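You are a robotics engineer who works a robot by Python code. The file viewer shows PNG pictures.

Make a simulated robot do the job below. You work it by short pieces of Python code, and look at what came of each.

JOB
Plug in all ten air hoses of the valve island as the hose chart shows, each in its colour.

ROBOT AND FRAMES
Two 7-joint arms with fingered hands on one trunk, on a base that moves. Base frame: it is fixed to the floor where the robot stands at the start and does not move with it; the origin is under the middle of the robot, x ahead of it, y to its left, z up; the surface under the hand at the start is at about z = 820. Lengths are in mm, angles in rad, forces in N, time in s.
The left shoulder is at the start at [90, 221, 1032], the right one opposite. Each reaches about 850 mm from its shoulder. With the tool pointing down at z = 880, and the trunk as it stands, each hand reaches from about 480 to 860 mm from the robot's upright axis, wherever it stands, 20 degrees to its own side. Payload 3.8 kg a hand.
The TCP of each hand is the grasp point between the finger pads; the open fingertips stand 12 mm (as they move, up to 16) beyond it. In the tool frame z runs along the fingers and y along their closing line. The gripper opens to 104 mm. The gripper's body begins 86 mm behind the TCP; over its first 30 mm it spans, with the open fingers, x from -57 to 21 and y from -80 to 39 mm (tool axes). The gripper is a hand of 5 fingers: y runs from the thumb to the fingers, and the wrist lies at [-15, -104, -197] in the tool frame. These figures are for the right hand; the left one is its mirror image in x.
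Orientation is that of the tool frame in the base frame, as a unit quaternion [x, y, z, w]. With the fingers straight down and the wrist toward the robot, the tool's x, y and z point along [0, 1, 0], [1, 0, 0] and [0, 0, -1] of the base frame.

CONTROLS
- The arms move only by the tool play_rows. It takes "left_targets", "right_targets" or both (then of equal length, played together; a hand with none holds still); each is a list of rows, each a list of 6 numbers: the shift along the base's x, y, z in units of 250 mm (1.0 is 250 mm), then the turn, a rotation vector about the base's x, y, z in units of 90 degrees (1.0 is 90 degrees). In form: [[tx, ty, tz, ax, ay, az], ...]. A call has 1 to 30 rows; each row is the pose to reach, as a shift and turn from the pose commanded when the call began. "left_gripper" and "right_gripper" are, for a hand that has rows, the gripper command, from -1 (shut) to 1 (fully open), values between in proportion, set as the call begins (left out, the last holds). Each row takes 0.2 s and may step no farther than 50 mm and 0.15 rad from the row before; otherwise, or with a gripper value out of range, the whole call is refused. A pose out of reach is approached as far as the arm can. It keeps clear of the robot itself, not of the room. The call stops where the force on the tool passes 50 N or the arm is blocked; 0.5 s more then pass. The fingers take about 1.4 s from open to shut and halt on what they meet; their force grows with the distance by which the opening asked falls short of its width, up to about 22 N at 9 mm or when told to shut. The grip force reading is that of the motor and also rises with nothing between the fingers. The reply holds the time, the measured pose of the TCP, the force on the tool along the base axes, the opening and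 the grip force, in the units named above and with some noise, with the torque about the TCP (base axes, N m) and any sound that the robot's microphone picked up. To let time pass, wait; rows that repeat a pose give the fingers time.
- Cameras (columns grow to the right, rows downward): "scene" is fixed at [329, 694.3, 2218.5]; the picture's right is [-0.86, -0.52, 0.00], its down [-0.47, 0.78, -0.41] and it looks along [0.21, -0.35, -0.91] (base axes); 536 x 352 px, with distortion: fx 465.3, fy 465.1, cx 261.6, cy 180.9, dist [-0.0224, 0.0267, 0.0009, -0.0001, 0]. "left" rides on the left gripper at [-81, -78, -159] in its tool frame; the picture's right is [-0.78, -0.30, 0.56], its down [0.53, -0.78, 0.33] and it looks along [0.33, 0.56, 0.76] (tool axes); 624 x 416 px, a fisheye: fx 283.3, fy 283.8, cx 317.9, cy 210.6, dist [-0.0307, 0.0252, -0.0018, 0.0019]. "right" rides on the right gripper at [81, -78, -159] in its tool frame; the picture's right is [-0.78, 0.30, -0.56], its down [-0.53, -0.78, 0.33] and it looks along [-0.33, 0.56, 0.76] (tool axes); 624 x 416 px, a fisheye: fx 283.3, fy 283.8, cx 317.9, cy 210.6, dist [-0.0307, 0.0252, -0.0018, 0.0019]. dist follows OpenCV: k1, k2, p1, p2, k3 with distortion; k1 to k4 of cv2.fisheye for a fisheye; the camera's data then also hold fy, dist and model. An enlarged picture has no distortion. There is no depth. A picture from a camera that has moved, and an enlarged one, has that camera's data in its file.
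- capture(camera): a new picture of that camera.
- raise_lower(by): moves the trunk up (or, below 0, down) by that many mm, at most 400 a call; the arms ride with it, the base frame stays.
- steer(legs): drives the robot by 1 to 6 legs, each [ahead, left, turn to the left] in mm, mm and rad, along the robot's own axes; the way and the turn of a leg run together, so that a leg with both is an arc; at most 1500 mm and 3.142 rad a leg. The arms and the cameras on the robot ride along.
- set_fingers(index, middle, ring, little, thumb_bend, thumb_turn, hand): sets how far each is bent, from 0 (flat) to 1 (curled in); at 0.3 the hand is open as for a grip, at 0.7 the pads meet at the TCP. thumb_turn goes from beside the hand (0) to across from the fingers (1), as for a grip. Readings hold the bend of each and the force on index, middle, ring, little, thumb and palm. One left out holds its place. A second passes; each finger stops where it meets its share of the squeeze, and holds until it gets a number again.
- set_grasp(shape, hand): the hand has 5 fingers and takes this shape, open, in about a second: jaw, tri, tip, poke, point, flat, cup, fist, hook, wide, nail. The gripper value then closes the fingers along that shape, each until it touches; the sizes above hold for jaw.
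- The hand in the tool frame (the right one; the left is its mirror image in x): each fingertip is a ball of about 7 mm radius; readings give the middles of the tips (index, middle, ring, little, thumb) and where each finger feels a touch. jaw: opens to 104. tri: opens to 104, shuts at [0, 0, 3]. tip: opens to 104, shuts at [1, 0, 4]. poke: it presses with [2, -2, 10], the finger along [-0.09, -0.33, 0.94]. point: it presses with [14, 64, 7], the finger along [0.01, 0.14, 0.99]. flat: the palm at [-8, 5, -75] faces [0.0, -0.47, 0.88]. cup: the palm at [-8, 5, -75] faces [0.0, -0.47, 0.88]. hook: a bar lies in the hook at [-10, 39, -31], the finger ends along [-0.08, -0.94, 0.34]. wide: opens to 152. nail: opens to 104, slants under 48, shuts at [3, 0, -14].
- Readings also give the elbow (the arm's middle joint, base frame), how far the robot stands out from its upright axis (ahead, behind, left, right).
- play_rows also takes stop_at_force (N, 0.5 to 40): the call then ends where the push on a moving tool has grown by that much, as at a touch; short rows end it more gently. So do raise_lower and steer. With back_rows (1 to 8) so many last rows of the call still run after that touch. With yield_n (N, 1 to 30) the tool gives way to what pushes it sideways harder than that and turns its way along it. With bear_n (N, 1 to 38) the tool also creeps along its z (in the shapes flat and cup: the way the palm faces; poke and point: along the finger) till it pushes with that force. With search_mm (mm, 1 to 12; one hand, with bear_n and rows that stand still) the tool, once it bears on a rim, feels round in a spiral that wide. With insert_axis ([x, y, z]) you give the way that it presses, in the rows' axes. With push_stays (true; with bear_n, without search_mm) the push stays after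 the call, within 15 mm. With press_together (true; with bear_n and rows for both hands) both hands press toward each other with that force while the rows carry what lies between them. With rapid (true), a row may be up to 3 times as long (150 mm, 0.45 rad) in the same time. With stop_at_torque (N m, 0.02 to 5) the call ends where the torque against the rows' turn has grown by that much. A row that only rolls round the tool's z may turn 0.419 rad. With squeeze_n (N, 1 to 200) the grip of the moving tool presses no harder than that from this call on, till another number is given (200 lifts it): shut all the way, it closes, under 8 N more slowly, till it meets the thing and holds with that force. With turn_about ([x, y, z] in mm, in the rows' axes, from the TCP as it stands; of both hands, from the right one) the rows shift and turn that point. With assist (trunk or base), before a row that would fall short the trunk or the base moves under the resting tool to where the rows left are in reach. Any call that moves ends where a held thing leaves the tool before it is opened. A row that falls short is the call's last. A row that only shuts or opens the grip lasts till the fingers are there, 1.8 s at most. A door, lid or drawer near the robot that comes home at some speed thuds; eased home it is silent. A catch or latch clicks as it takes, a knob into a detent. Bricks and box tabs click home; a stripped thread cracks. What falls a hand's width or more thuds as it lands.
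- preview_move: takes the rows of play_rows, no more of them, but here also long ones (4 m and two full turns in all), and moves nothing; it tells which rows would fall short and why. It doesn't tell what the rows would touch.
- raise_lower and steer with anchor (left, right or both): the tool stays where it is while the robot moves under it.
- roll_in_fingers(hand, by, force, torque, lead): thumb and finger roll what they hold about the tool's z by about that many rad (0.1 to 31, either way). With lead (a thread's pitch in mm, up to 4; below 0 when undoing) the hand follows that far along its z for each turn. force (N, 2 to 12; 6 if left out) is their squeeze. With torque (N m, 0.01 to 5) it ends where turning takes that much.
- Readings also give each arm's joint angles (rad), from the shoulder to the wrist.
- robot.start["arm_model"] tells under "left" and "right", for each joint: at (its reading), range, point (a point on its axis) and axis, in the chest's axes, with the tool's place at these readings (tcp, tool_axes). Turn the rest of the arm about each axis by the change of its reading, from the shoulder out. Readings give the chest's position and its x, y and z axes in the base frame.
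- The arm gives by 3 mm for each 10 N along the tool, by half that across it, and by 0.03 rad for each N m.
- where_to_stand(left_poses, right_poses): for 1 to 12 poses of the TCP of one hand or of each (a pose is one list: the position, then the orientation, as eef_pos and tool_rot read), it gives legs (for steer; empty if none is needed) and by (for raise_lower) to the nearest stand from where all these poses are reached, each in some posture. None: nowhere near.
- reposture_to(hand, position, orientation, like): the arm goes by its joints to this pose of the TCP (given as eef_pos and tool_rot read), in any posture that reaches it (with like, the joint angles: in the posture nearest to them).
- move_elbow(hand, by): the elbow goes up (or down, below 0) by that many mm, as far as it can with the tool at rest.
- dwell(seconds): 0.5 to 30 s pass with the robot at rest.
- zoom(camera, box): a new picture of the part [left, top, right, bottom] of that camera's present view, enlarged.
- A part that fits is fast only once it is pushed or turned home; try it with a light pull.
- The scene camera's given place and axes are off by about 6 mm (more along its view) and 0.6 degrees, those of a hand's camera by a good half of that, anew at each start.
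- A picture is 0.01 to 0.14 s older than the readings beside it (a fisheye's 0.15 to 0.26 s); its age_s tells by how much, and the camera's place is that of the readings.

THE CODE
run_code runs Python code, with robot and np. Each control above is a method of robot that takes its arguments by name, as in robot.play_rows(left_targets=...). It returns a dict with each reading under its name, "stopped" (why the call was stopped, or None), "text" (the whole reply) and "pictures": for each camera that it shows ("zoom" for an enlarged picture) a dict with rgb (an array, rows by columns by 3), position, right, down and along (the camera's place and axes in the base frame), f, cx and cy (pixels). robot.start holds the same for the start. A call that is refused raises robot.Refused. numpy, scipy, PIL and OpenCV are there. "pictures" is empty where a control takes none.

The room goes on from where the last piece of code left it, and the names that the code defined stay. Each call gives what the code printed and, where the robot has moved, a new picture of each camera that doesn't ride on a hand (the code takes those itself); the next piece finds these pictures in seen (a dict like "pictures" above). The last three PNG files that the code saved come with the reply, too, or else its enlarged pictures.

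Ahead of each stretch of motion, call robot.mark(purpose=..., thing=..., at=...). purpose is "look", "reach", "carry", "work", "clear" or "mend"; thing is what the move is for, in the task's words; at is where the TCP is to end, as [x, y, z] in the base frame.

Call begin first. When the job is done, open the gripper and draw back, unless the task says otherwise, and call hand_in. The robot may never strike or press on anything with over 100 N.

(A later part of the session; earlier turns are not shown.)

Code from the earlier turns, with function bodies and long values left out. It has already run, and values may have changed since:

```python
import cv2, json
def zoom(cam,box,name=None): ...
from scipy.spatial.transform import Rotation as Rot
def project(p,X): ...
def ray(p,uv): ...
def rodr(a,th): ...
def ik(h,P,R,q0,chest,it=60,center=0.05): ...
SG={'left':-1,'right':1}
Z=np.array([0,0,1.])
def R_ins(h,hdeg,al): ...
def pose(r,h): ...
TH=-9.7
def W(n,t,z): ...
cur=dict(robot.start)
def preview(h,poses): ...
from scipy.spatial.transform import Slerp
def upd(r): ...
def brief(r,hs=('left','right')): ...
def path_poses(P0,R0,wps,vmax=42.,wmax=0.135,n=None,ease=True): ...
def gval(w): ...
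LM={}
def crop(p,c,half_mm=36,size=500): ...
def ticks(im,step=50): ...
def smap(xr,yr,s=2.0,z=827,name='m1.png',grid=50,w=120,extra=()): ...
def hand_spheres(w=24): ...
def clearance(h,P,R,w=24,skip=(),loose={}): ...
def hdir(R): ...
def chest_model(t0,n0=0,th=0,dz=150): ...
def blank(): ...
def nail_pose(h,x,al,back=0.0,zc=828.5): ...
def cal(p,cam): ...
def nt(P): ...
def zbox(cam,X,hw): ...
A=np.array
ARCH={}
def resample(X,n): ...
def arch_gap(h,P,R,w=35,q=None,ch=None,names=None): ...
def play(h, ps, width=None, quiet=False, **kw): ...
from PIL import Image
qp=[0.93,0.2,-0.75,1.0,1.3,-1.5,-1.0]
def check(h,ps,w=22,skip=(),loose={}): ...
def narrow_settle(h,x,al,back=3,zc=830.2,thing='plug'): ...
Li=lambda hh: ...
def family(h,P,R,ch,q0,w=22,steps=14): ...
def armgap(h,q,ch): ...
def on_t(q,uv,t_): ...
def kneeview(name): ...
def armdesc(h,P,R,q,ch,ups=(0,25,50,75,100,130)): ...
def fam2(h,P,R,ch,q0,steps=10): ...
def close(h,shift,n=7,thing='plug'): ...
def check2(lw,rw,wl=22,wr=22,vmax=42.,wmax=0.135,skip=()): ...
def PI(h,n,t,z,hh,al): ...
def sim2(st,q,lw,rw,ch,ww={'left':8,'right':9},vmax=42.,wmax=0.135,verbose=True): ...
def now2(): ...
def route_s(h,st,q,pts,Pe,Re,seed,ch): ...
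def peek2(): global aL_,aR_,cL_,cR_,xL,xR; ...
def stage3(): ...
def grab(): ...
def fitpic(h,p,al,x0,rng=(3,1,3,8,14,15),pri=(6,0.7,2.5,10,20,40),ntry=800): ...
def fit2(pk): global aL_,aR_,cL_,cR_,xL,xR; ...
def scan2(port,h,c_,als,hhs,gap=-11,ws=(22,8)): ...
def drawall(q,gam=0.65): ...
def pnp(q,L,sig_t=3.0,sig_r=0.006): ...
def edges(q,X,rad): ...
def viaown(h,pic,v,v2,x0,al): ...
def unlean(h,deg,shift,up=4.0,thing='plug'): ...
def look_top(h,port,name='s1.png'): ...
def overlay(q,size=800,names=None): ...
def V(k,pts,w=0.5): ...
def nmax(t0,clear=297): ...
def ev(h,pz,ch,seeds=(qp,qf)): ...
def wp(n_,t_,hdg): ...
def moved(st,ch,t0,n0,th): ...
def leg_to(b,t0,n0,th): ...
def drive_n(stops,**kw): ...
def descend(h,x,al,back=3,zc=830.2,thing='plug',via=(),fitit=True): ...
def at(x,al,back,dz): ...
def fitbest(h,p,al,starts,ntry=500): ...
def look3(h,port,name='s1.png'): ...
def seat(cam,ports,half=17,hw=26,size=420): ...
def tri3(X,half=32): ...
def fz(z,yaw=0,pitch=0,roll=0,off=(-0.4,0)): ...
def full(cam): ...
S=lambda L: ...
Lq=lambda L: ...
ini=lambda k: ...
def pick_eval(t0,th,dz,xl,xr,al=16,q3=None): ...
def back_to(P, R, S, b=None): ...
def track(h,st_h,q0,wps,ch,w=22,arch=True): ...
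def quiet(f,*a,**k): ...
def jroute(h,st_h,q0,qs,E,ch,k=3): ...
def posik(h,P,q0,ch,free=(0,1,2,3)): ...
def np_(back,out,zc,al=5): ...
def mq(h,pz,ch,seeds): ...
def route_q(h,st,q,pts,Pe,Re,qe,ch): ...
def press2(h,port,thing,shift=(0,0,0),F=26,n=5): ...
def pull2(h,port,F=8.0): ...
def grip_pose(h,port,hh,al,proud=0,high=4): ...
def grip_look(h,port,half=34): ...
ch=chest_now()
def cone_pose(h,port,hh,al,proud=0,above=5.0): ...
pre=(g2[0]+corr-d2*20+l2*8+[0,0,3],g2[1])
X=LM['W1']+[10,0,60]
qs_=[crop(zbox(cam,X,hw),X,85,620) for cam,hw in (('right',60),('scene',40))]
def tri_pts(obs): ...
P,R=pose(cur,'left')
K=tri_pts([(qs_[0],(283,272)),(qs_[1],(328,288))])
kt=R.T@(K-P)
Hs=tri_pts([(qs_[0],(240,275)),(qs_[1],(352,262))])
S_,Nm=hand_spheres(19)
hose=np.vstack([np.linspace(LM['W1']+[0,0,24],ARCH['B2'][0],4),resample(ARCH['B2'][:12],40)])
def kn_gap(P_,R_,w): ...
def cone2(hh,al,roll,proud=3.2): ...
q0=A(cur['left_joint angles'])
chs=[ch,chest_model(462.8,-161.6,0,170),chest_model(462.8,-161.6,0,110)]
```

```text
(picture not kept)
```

```python
g2=cone2(-25,47,-14); d2=hdir(g2[1]); l2=np.cross(Z,d2); P,R=pose(cur,'left')
pre2=(g2[0]-d2*15+l2*5+[0,0,3],g2[1]); mid=((P+pre2[0])/2+l2*7-d2*3+[0,0,3],Slerp([0,1],Rot.from_matrix([R,g2[1]]))(0.5).as_matrix())
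ps=path_poses(P,R,[mid,pre2],vmax=10,wmax=0.1,ease=False); print([kn_gap(*p_,12) for p_ in ps],[clearance('left',*p_,12)[0] for p_ in ps])
r=play('left',ps+[ps[-1]],width=12); v=grip_look('left','W2',half=38)
```

```text
[(-3.1, 940), (-0.7, 943), (0.7, 948), (0.4, 952), (-1.0, 957)] [(9.8, 'hW1', 'idx'), (10.6, 'PW2', 'idx'), (9.3, 'PW2', 'idx'), (5.3, 'PW2', 'idx'), (0.1, 'PW2', 'idx')]
t 904.9 stopped None
  left pos [542.7, 555.0, 909.4] F [0.1, 0.4, 0.2] w 12.0 ff [0.1, 0.0, 0.0, 0.0, 0.0, 0.0] q [1.06, 0.56, -1.35, 0.64, -0.54, 1.16, 0.48]
  > left joints allow a turn about the tool's z of: [3.316, -2.793]
  > stops so far: 3
at 905 s; pictures: scene, s1.png
```

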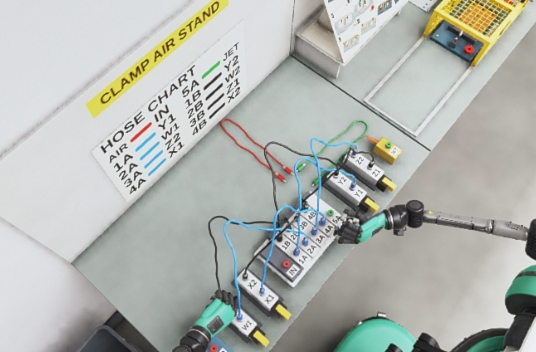

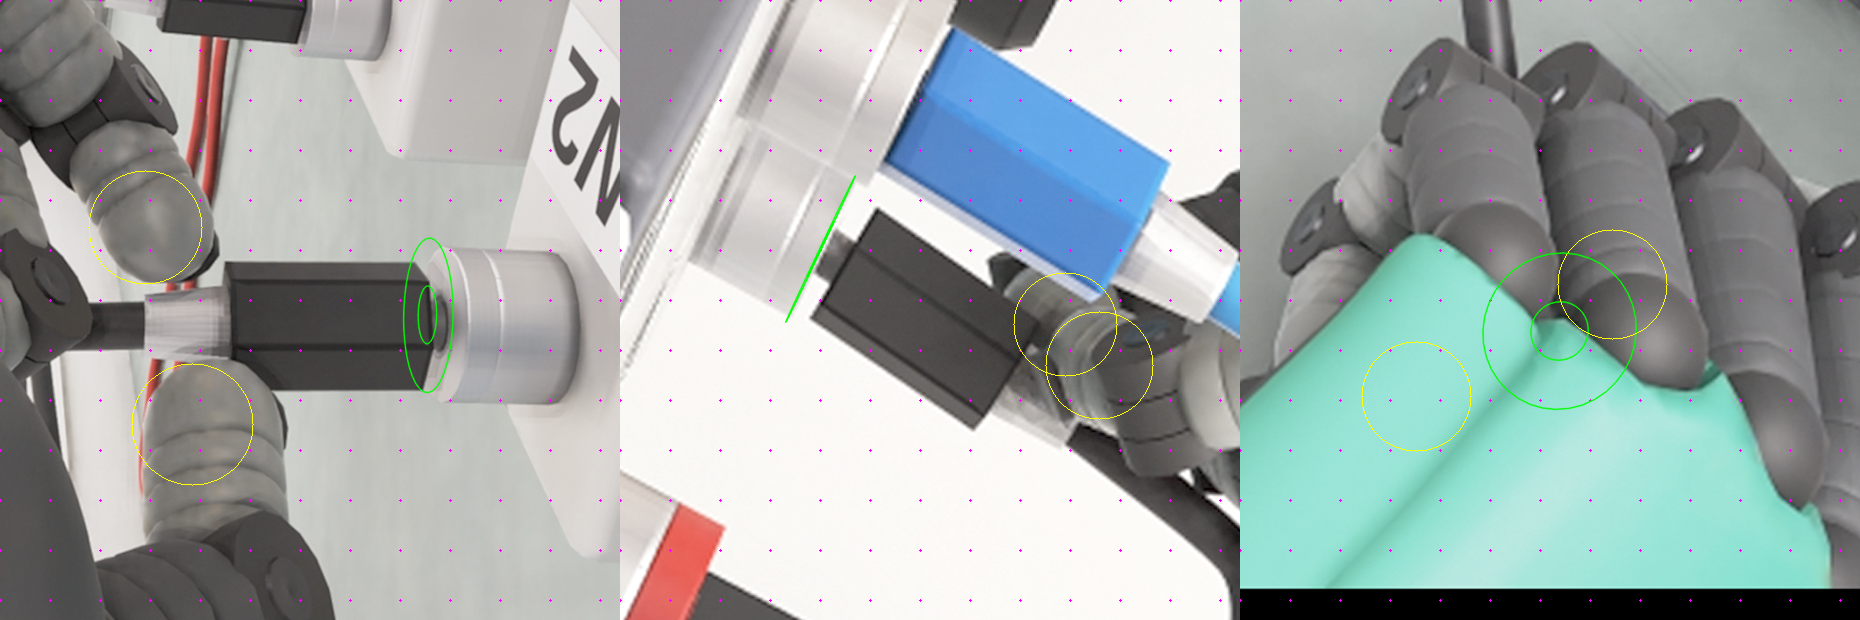

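```python
tg=(g2[0]+l2*1.2+[0,0,1.5]+d2*0.5,g2[1]); P,R=pose(cur,'left'); print((tg[0]-P)@d2,(tg[0]-P)@l2,(tg[0]-P)[2])
ps=path_poses(P,R,[tg],vmax=6,ease=False); r=play('left',ps+[ps[-1]],stop_at_force=5); v=grip_look('left','W2',half=38)
```

```text
8.419703693117265 -2.7859524267213285 -0.14099235744799898
t 906.3 stopped None
  left pos [544.7, 548.5, 910.0] F [-0.8, 2.1, 0.7] w 12.6 ff [0.0, 0.0, 0.1, 0.0, 1.6, 0.0] q [1.06, 0.52, -1.35, 0.58, -0.54, 1.17, 0.47]
  > left_touch: [-, -, -, -, [-7.5, -9.9, -8.8]]
  > left joints allow a turn about the tool's z of: [3.316, -2.793]
  > stops so far: 3
at 906 s; pictures: scene, s1.png
```

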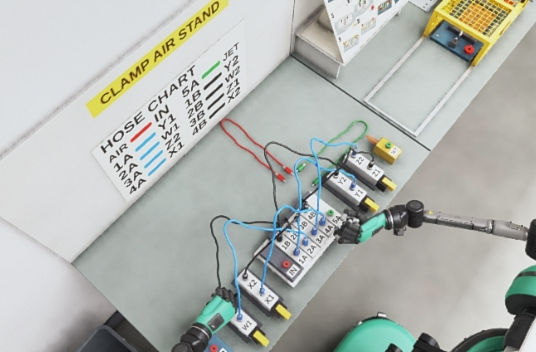

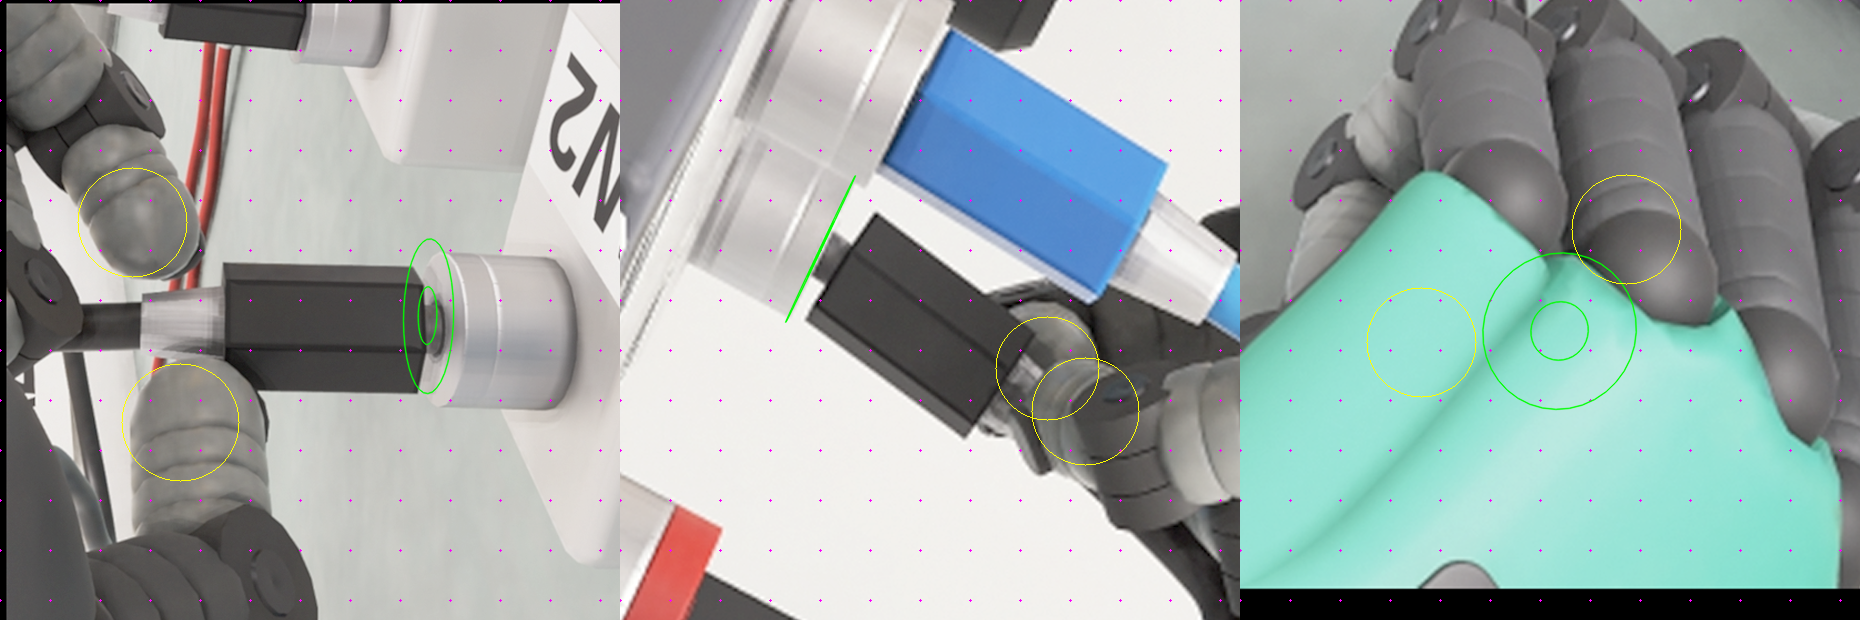

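```python
r=close('left',l2*1.0+[0,0,1.0]+d2*1.0,n=6); print(cur.get('left_touch'),cur['left_fingertips']); v=grip_look('left','W2',half=38)
```

```text
close: t 908.1 w 1.8 motor 22.5 [14.5, 0.1, 0.1, 0.1, 16.9, 0.1] F [0.7, 3.2, 0.8] [547.6, 547.9, 910.5] None
[[-4.2, 0.6, -11.9], None, None, None, [-4.9, -10.9, -5.6]] [[-3.4, 4.6, -14.0], [8.9, -4.1, -56.5], [24.1, -7.3, -64.2], [36.3, -6.7, -68.5], [0.5, -13.6, -12.8]]
at 908 s; pictures: scene, s1.png
```

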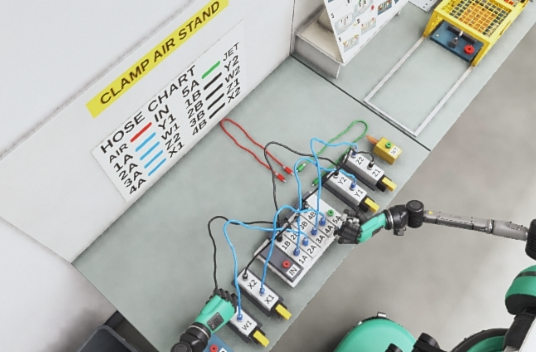

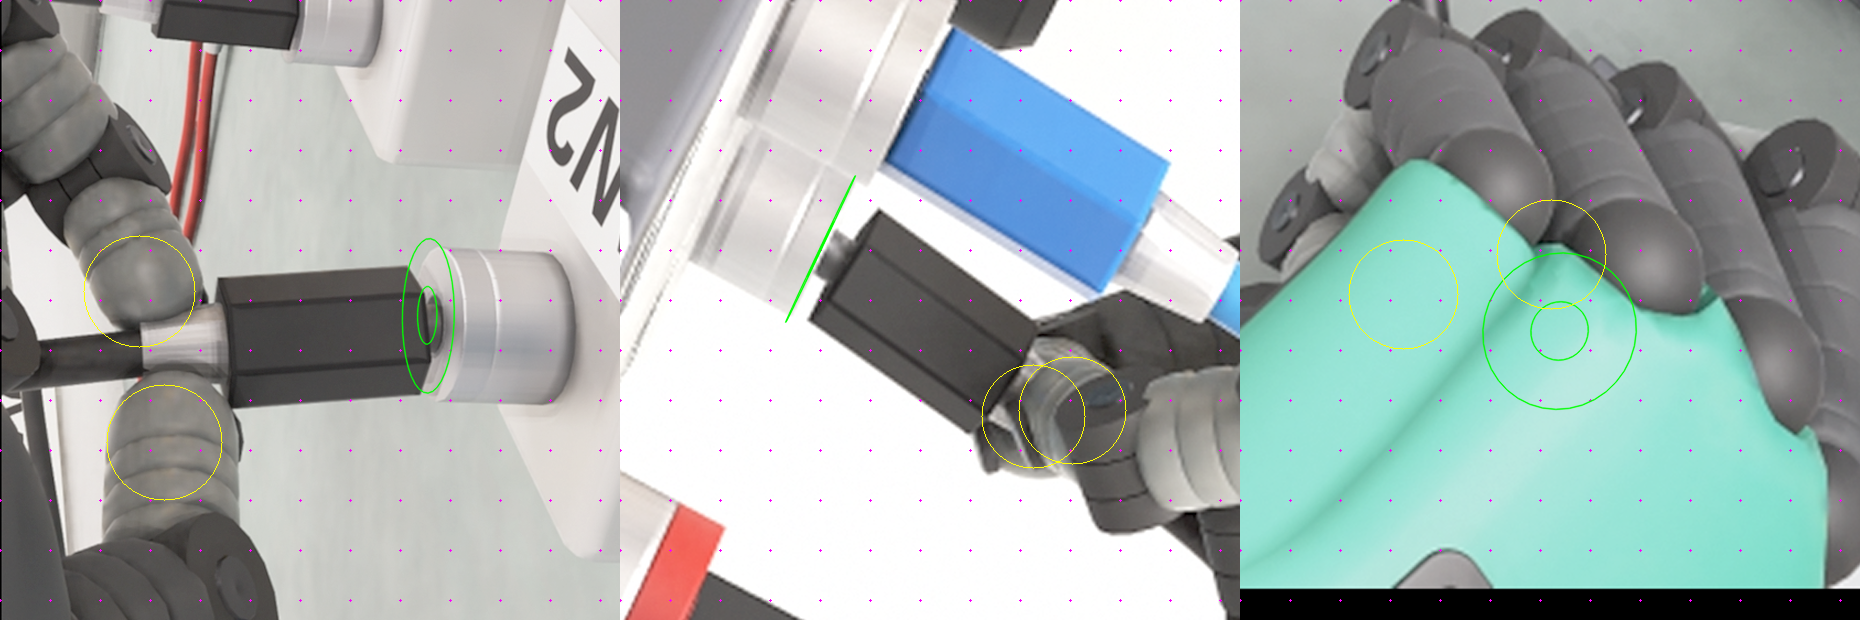

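```python
robot.mark(purpose='mend',thing='press the black plug flush in W2',at=[float(v) for v in A(cur['left_eef_pos'])-[0,0,5]])
r=upd(robot.play_rows(left_targets=[[-0.8/250,0,0,0,0,0]]*6,bear_n=24,insert_axis=[0,0,-1])); brief(r,['left'])
v=grip_look('left','W2',half=38)
```

```text
t 909.6 stopped None
  left pos [546.6, 543.1, 906.9] F [-0.7, -1.3, 22.5] w 2.4 ff [33.5, 0.1, 0.1, 0.1, 18.8, 0.0] q [1.07, 0.45, -1.34, 0.48, -0.53, 1.22, 0.44]
  > left_mean force: [0.61, -0.98, 17.55]
  > left_touch: [[-6.2, -1.0, -12.2], -, -, -, [-1.8, -8.1, -15.1]]
  > right_mean force: [0.07, 0.23, 0.11]
  > left joints allow a turn about the tool's z of: [3.316, -2.793]
  > stops so far: 3
at 910 s; pictures: scene, s1.png
```

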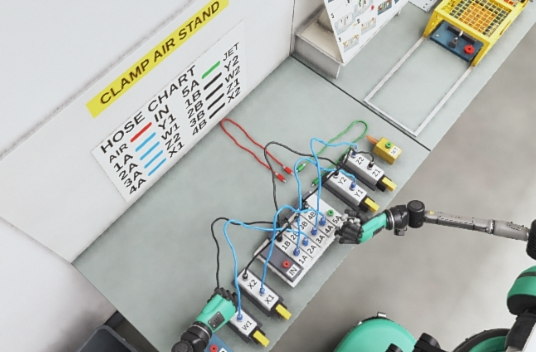

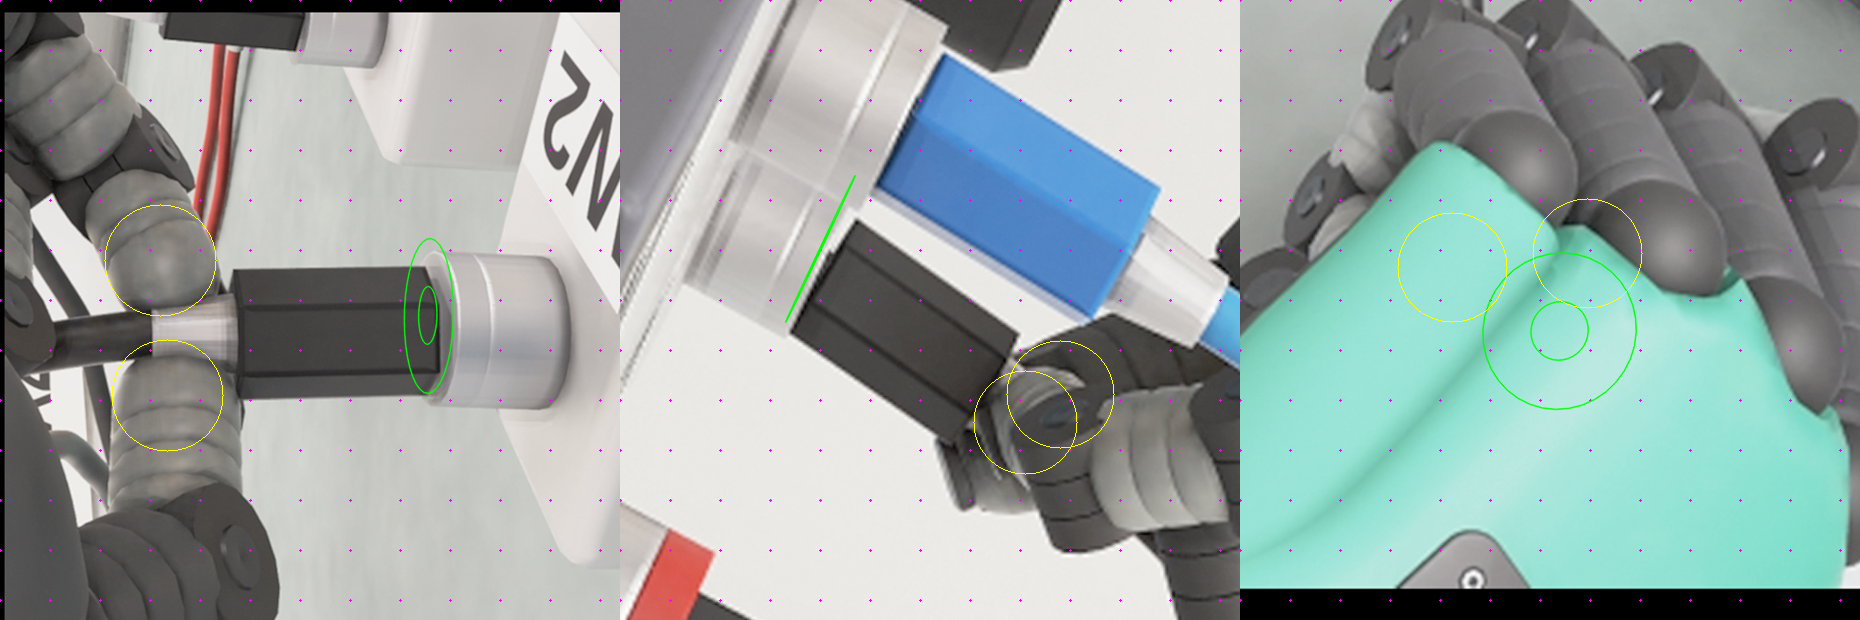

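```python
robot.mark(purpose='work',thing='light pull on the plug in W2',at=[float(v) for v in A(cur['left_eef_pos'])+[0,0,4]])
r=upd(robot.play_rows(left_targets=[[0,-1.5*s/250,14*s/250,0,0,0] for s in (0.4,0.75,1,1,1)])); brief(r,['left'])
a=seat('right',['W2','W1'],size=500,hw=14); b=seat('left',['W2'],size=500); Image.fromarray(np.hstack([a,b])).save('s1.png')
```

```text
t 911.1 stopped None
  left pos [545.4, 546.5, 906.9] F [-0.8, -1.2, 0.8] w 0.6 ff [11.5, 0.0, 0.0, 0.0, 14.5, 0.0] q [1.06, 0.5, -1.34, 0.56, -0.54, 1.18, 0.47]
  > left_mean force: [-0.2, -1.91, -0.01]
  > left_touch: [[-4.4, -0.5, -15.9], -, -, -, [-2.0, -9.2, -12.7]]
  > right_mean force: [0.11, 0.03, -0.1]
  > left joints allow a turn about the tool's z of: [3.316, -2.967]
  > stops so far: 3
at 911 s; pictures: scene, s1.png
```

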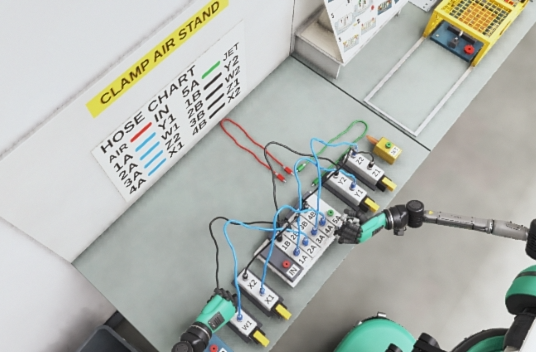

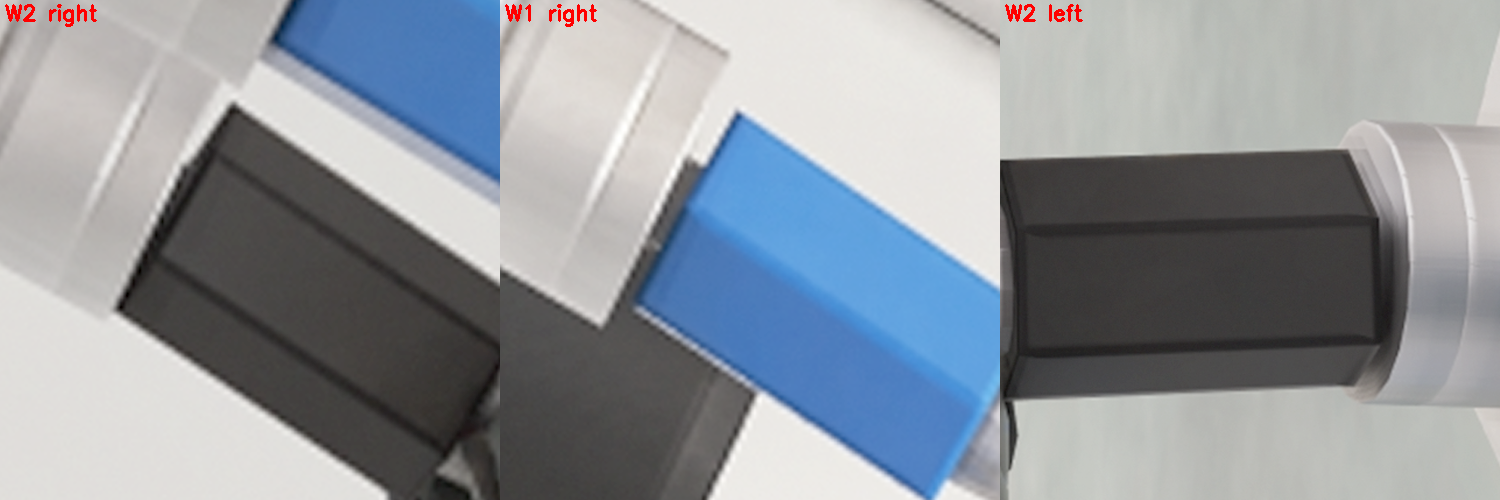

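```python
r=upd(robot.play_rows(left_targets=[[-0.3/250,-0.8/250,3.8*s/250,0,0,0] for s in (0.7,1,1,1)])); brief(r,['left'])
a=seat('right',['W2','X1'],size=500,hw=14); b=seat('left',['W2'],size=500); Image.fromarray(np.hstack([a,b])).save('s1.png')
```

```text
t 912.6 stopped None
  left pos [546.9, 545.8, 909.5] F [-1.9, -0.6, 0.6] w 0.0 ff [8.3, 0.0, 0.1, 0.0, 9.6, 0.0] q [1.06, 0.52, -1.34, 0.59, -0.54, 1.17, 0.48]
  > left_mean force: [-0.73, -0.16, -0.53]
  > left_touch: [[-4.0, -1.4, -14.8], -, -, -, [-1.9, -8.2, -12.1]]
  > right_mean force: [0.17, -0.14, -0.15]
  > left joints allow a turn about the tool's z of: [3.316, -2.967]
  > stops so far: 3
at 913 s; pictures: scene, s1.png
```

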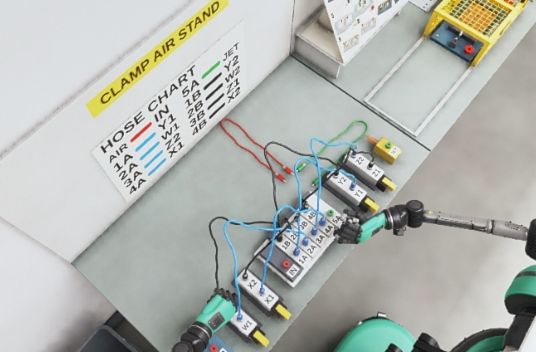

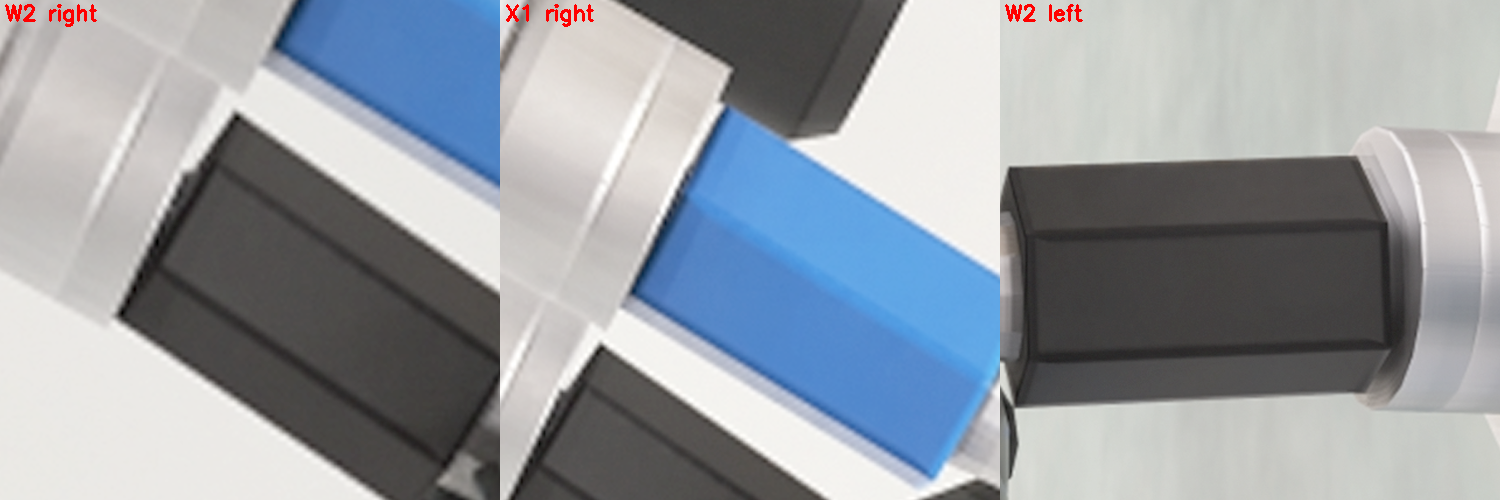

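```python
r=upd(robot.play_rows(left_targets=[[0,0,4*s/250,0,0,0] for s in (0.7,1,1,1)])); brief(r,['left'])
v=grip_look('left','W2',half=38)
```

```text
t 913.5 stopped None
  left pos [546.4, 545.1, 912.3] F [-2.5, 0.3, -6.1] w 0.0 ff [12.0, 0.0, 0.0, 0.0, 10.8, 0.1] q [1.06, 0.53, -1.34, 0.61, -0.54, 1.16, 0.48]
  > left_mean force: [-2.65, 0.1, -6.46]
  > left_touch: [[-4.1, -0.6, -15.1], -, -, -, [-2.3, -8.1, -12.5]]
  > right_mean force: [0.16, 0.33, 0.24]
  > left joints allow a turn about the tool's z of: [3.316, -2.967]
  > stops so far: 3
at 914 s; pictures: scene, s1.png
```

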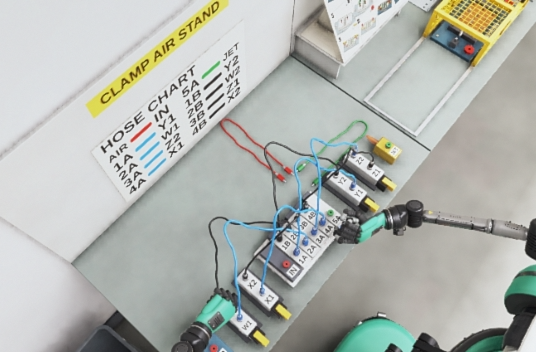

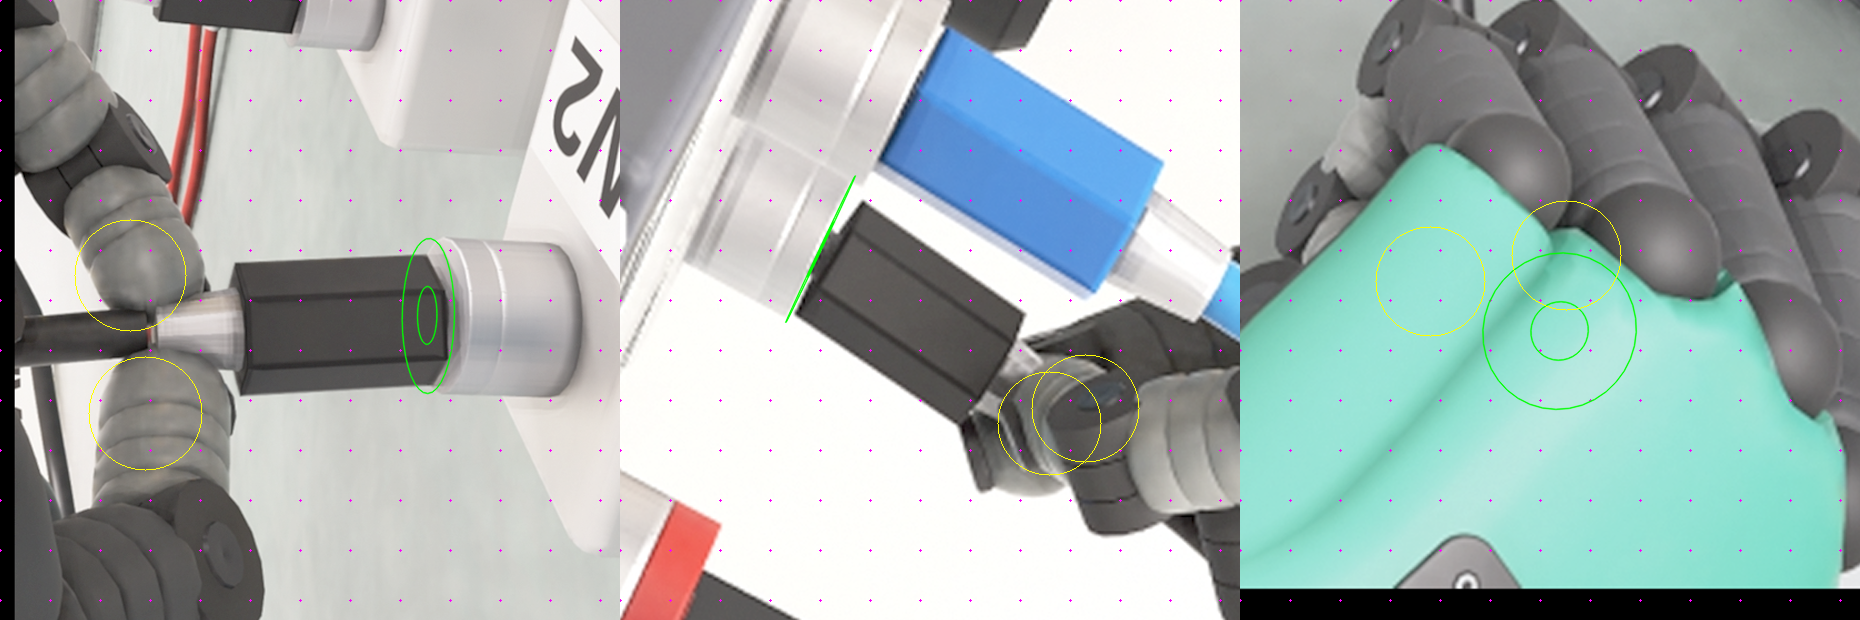

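```python
robot.mark(purpose='mend',thing='press the black plug flush in W2',at=[545.,545.,905.])
r=upd(robot.play_rows(left_targets=[[-3.5/250,1.5/250,-6/250,0,0,0]]*5,bear_n=22,insert_axis=[0,0,-1])); brief(r,['left'])
a=seat('right',['W2','X1'],size=500,hw=14); b=seat('left',['W2'],size=500); Image.fromarray(np.hstack([a,b])).save('s1.png')
```

```text
t 914.8 stopped None
  left pos [545.2, 544.6, 907.3] F [0.1, -0.6, 22.4] w 0.9 ff [28.6, 0.0, 0.0, 0.0, 19.1, 0.0] q [1.06, 0.48, -1.34, 0.53, -0.53, 1.19, 0.45]
  > left_mean force: [1.33, -0.07, 16.48]
  > left_touch: [[-6.0, -1.7, -13.0], -, -, -, [-1.3, -7.5, -14.0]]
  > right_mean force: [0.11, 0.04, 0.02]
  > left joints allow a turn about the tool's z of: [3.316, -2.793]
  > stops so far: 3
at 915 s; pictures: scene, s1.png
```

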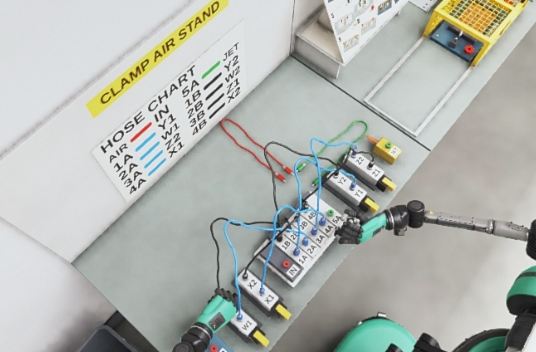

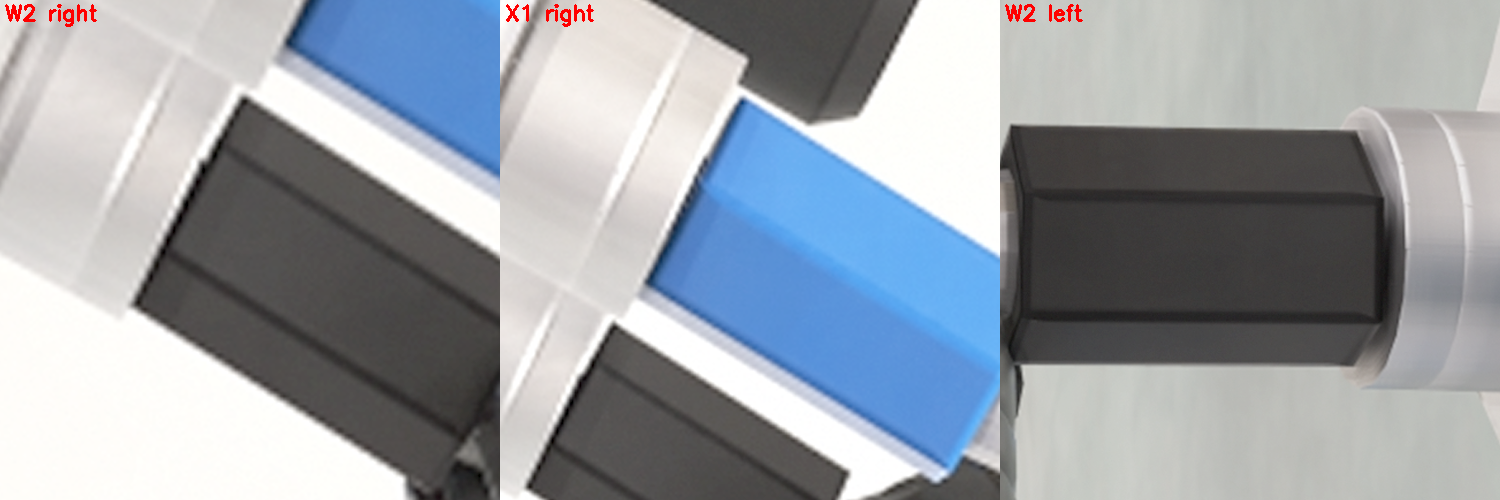

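```python
robot.mark(purpose='clear',thing='plug in W2',at=[505.,625.,965.])
rows=[[0,0,8],[0,0,14],[0,0,16]]+[list(-d2*a+l2*b+[0,0,c_]) for a,b,c_ in ((6,1,18),(14,5,20),(24,14,26),(36,30,40),(48,48,62))]
r=upd(robot.play_rows(left_targets=[[x/250 for x in s]+[0,0,0] for s in rows],left_gripper=gval(12))); brief(r,['left'])
a=seat('right',['W2','W1'],size=460,hw=14); b=seat('left',['W2','W1'],size=460); Image.fromarray(np.hstack([a,b])).save('s1.png')
ts,im=smap((380,800),(-280,180),s=2,name='m1.png')
```

```text
t 917.0 stopped None
  left pos [547.0, 615.3, 955.4] F [-0.6, -0.5, 0.3] w 12.6 ff [0.0, 0.0, 0.0, 0.0, 0.0, 0.0] q [1.1, 0.7, -1.32, 0.71, -0.55, 1.25, 0.53]
  > left joints allow a turn about the tool's z of: [3.316, -5.585]
  > stops so far: 3
at 917 s; pictures: scene, s1.png, m1.png
```

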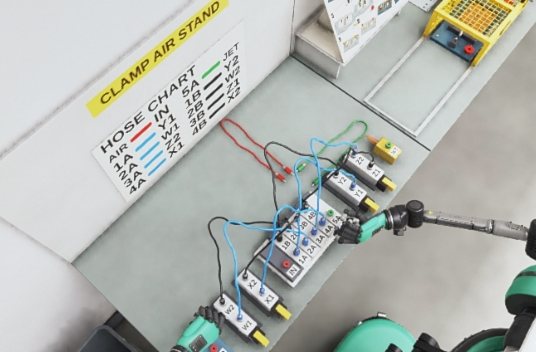

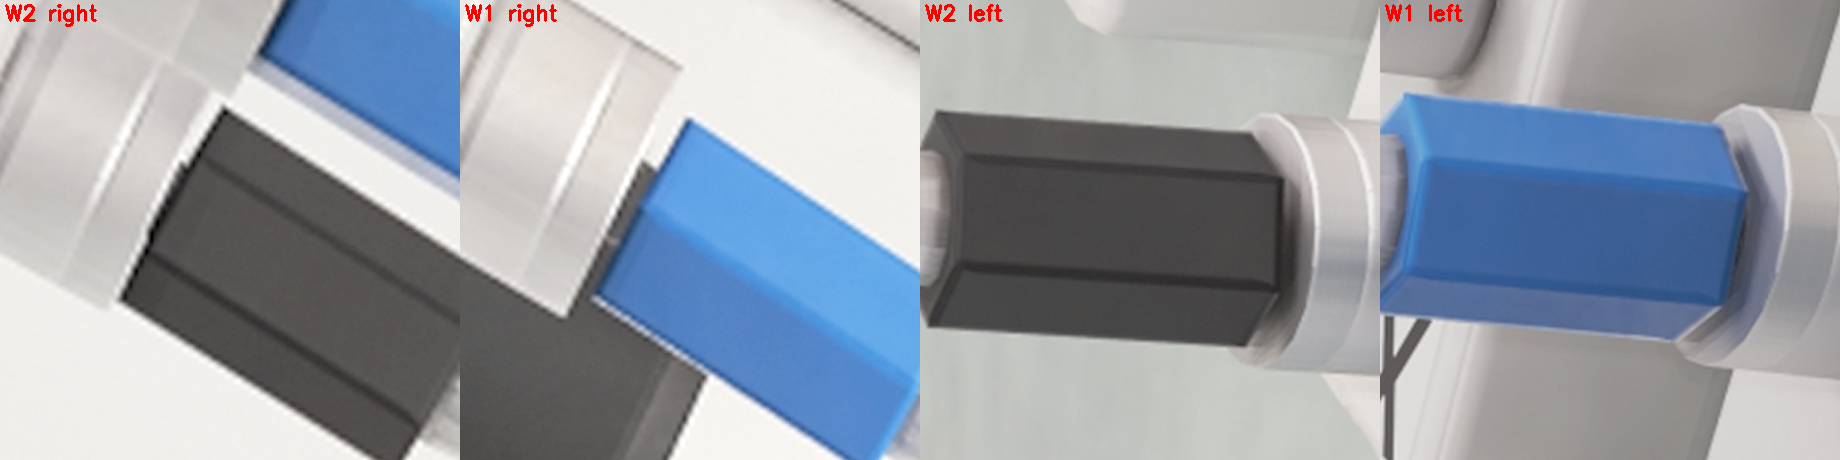

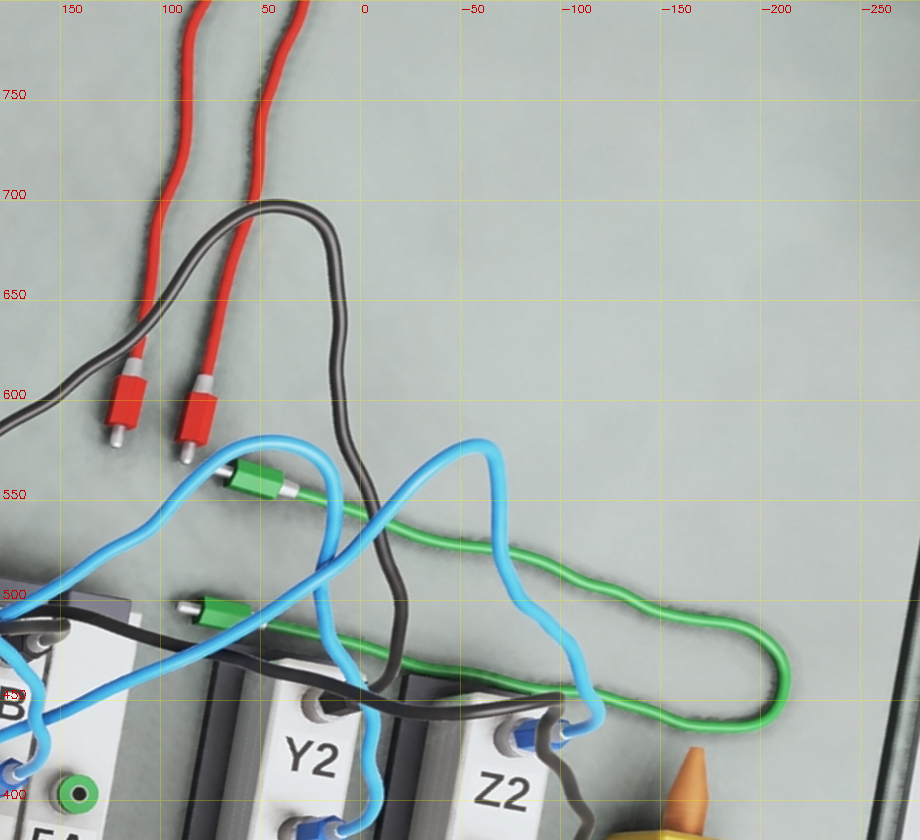

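```python
qs=cal(zoom('scene',[185,105,405,335]),'scene'); ks=qs['rgb'].shape[1]/900
Image.fromarray(overlay(qs,900)).save('s1.png')
def pickscore(h,x,al,stand,seeds=None,w=22):
    t0,th,dz=stand; ch_=chest_model(t0,nmax(t0)-3,th,dz); P_,R_=nail_pose(h,x,al,3.5,830.2); best=None
    for sd in (seeds or (qp,)):
        q_,e_,m,_=ik(h,P_,R_,sd,ch_,it=40,center=0.02); v=min(m,q_[3]-0.2) if e_<2 else -e_/100
        if best is None or v>best[0]: best=(round(float(v),2),q_)
    return best[0],arch_gap(h,P_,R_,w,best[1],ch_)[0][:3],best[1]
for n_,t_ in ((545,-80),(590,-80),(545,-140),(590,-140),(590,-220)):
    for d_ in (160,180,205):
        x=wp(n_,t_,d_); fx=clearance('left',*nail_pose('left',x,15,3.5,830.2),22); fx=[c_ for c_ in fx if c_[1]!='table'][0]
        rs=[]
        for stand in [(t0,th,dz) for t0 in (-260,-360,-450) for th in (-15,0,15) for dz in (70,)]:
            m,g,_=pickscore('left',x,15,stand)
            if m>0.2: rs.append((g[0],stand,m,g[1:]))
        print(n_,t_,d_,fx,sorted(rs)[::-1][:3])
```

```text
545 -80 160 (72.6, 'frame', 'idx') [(-19, (-260, -15, 70), 0.25, ('K4', 'arm'))]
545 -80 180 (74.1, 'frame', 'idx') [(15, (-450, 0, 70), 0.21, ('B4', 'arm')), (15, (-450, -15, 70), 0.33, ('B4', 'arm')), (3, (-260, -15, 70), 0.4, ('B3', 'arm'))]
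545 -80 205 (60.2, 'hZ2', 'cam') [(5, (-260, 0, 70), 0.54, ('B4', 'arm')), (0, (-260, -15, 70), 0.64, ('B3', 'arm')), (0, (-450, 15, 70), 0.36, ('B4', 'arm'))]
590 -80 160 (71.6, 'shelf', 'palm') []
590 -80 180 (85.7, 'shelf', 'idx') [(29, (-360, 0, 70), 0.21, ('B4', 'arm')), (28, (-450, -15, 70), 0.23, ('B4', 'arm')), (-9, (-260, 0, 70), 0.29, ('K4', 'arm'))]
590 -80 205 (84.9, 'shelf', 'idx') [(6, (-450, 0, 70), 0.37, ('B4', 'arm')), (3, (-450, -15, 70), 0.52, ('B4', 'arm')), (-2, (-260, -15, 70), 0.58, ('B3', 'arm'))]
545 -140 160 (20.3, 'frame', 'idx') [(37, (-450, -15, 70), 0.21, ('K4', 'arm')), (0, (-260, 0, 70), 0.23, ('K4', 'arm')), (-5, (-360, -15, 70), 0.24, ('K4', 'arm'))]
545 -140 180 (23.2, 'frame', 'idx') [(65, (-450, 15, 70), 0.22, ('B4', 'arm')), (57, (-360, 15, 70), 0.27, ('B4', 'arm')), (30, (-450, 0, 70), 0.28, ('K4', 'arm'))]
545 -140 205 (36.2, 'frame', 'idx') [(30, (-450, 15, 70), 0.42, ('B4', 'arm')), (20, (-450, -15, 70), 0.67, ('B4', 'arm')), (15, (-450, 0, 70), 0.48, ('K4', 'arm'))]
590 -140 160 (11.9, 'shelf', 'palm') [(-20, (-260, -15, 70), 0.23, ('K4', 'arm'))]
590 -140 180 (28.4, 'shelf', 'curl') [(58, (-450, 0, 70), 0.23, ('B4', 'arm')), (35, (-450, -15, 70), 0.3, ('K4', 'arm')), (34, (-360, 0, 70), 0.28, ('K4', 'arm'))]
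590 -140 205 (33.7, 'shelf', 'idx') [(56, (-450, 15, 70), 0.4, ('B4', 'arm')), (44, (-360, 15, 70), 0.35, ('B4', 'arm')), (26, (-450, 0, 70), 0.44, ('K4', 'arm'))]
590 -220 160 (-20.0, 'shelf', 'palm') [(61, (-450, -15, 70), 0.22, ('K4', 'arm')), (37, (-360, -15, 70), 0.24, ('K4', 'arm')), (19, (-260, -15, 70), 0.27, ('K4', 'arm'))]
590 -220 180 (-18.0, 'shelf', 'palm') [(68, (-450, 0, 70), 0.31, ('K4', 'arm')), (53, (-360, 0, 70), 0.35, ('K4', 'arm')), (51, (-260, 0, 70), 0.3, ('K4', 'arm'))]
590 -220 205 (-17.0, 'shelf', 'palm') [(84, (-450, 15, 70), 0.48, ('K4', 'arm')), (73, (-360, 15, 70), 0.46, ('K4', 'arm')), (49, (-450, 0, 70), 0.51, ('K4', 'arm'))]
at 917 s; pictures: s1.png
```

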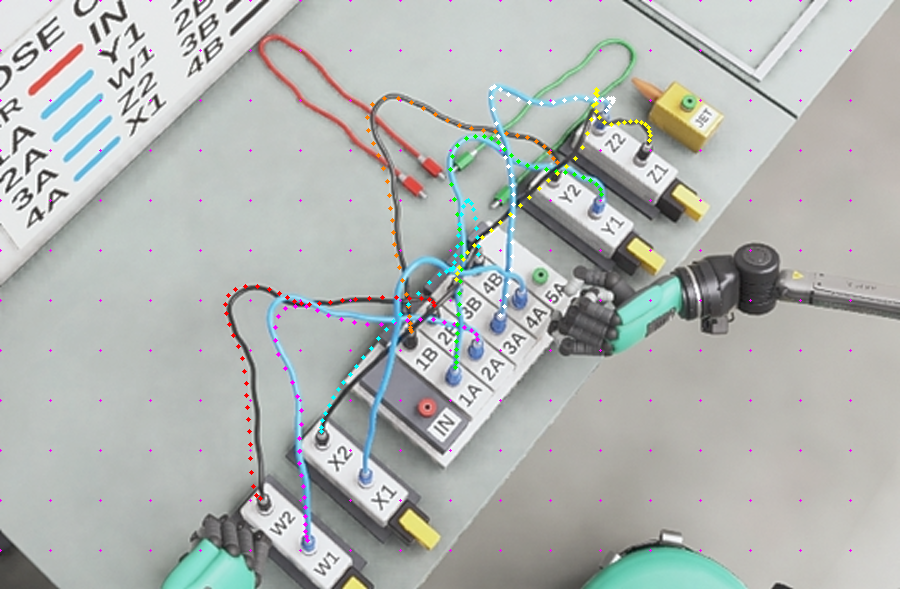

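```python
g1=cal(zoom('scene',[400,0,536,90]),'scene'); g2_=zbox('left',W(400,-650,900),40)
k1=900/g1['rgb'].shape[1]; k2=600/g2_['rgb'].shape[1]
i1=ticks(cv2.resize(g1['rgb'],None,fx=k1,fy=k1,interpolation=cv2.INTER_CUBIC)); i2=ticks(cv2.resize(g2_['rgb'],(600,600),interpolation=cv2.INTER_CUBIC))
for n_,t_ in ((251,-590),(300,-590),(400,-590),(500,-590),(600,-590),(300,-800)):
    for z_,col in ((820,(255,0,0)),(920,(0,0,255)),(1020,(255,0,255))):
        u=project(g1,W(n_,t_,z_))*k1; cv2.circle(i1,(int(u[0]),int(u[1])),3,col,-1); u=project(g2_,W(n_,t_,z_))*k2; cv2.circle(i2,(int(u[0]),int(u[1])),3,col,-1)
i1=cv2.copyMakeBorder(i1,0,600-i1.shape[0],0,0,0); Image.fromarray(np.hstack([i1,i2])).save('s1.png')
```

```text
at 917 s; pictures: s1.png
```

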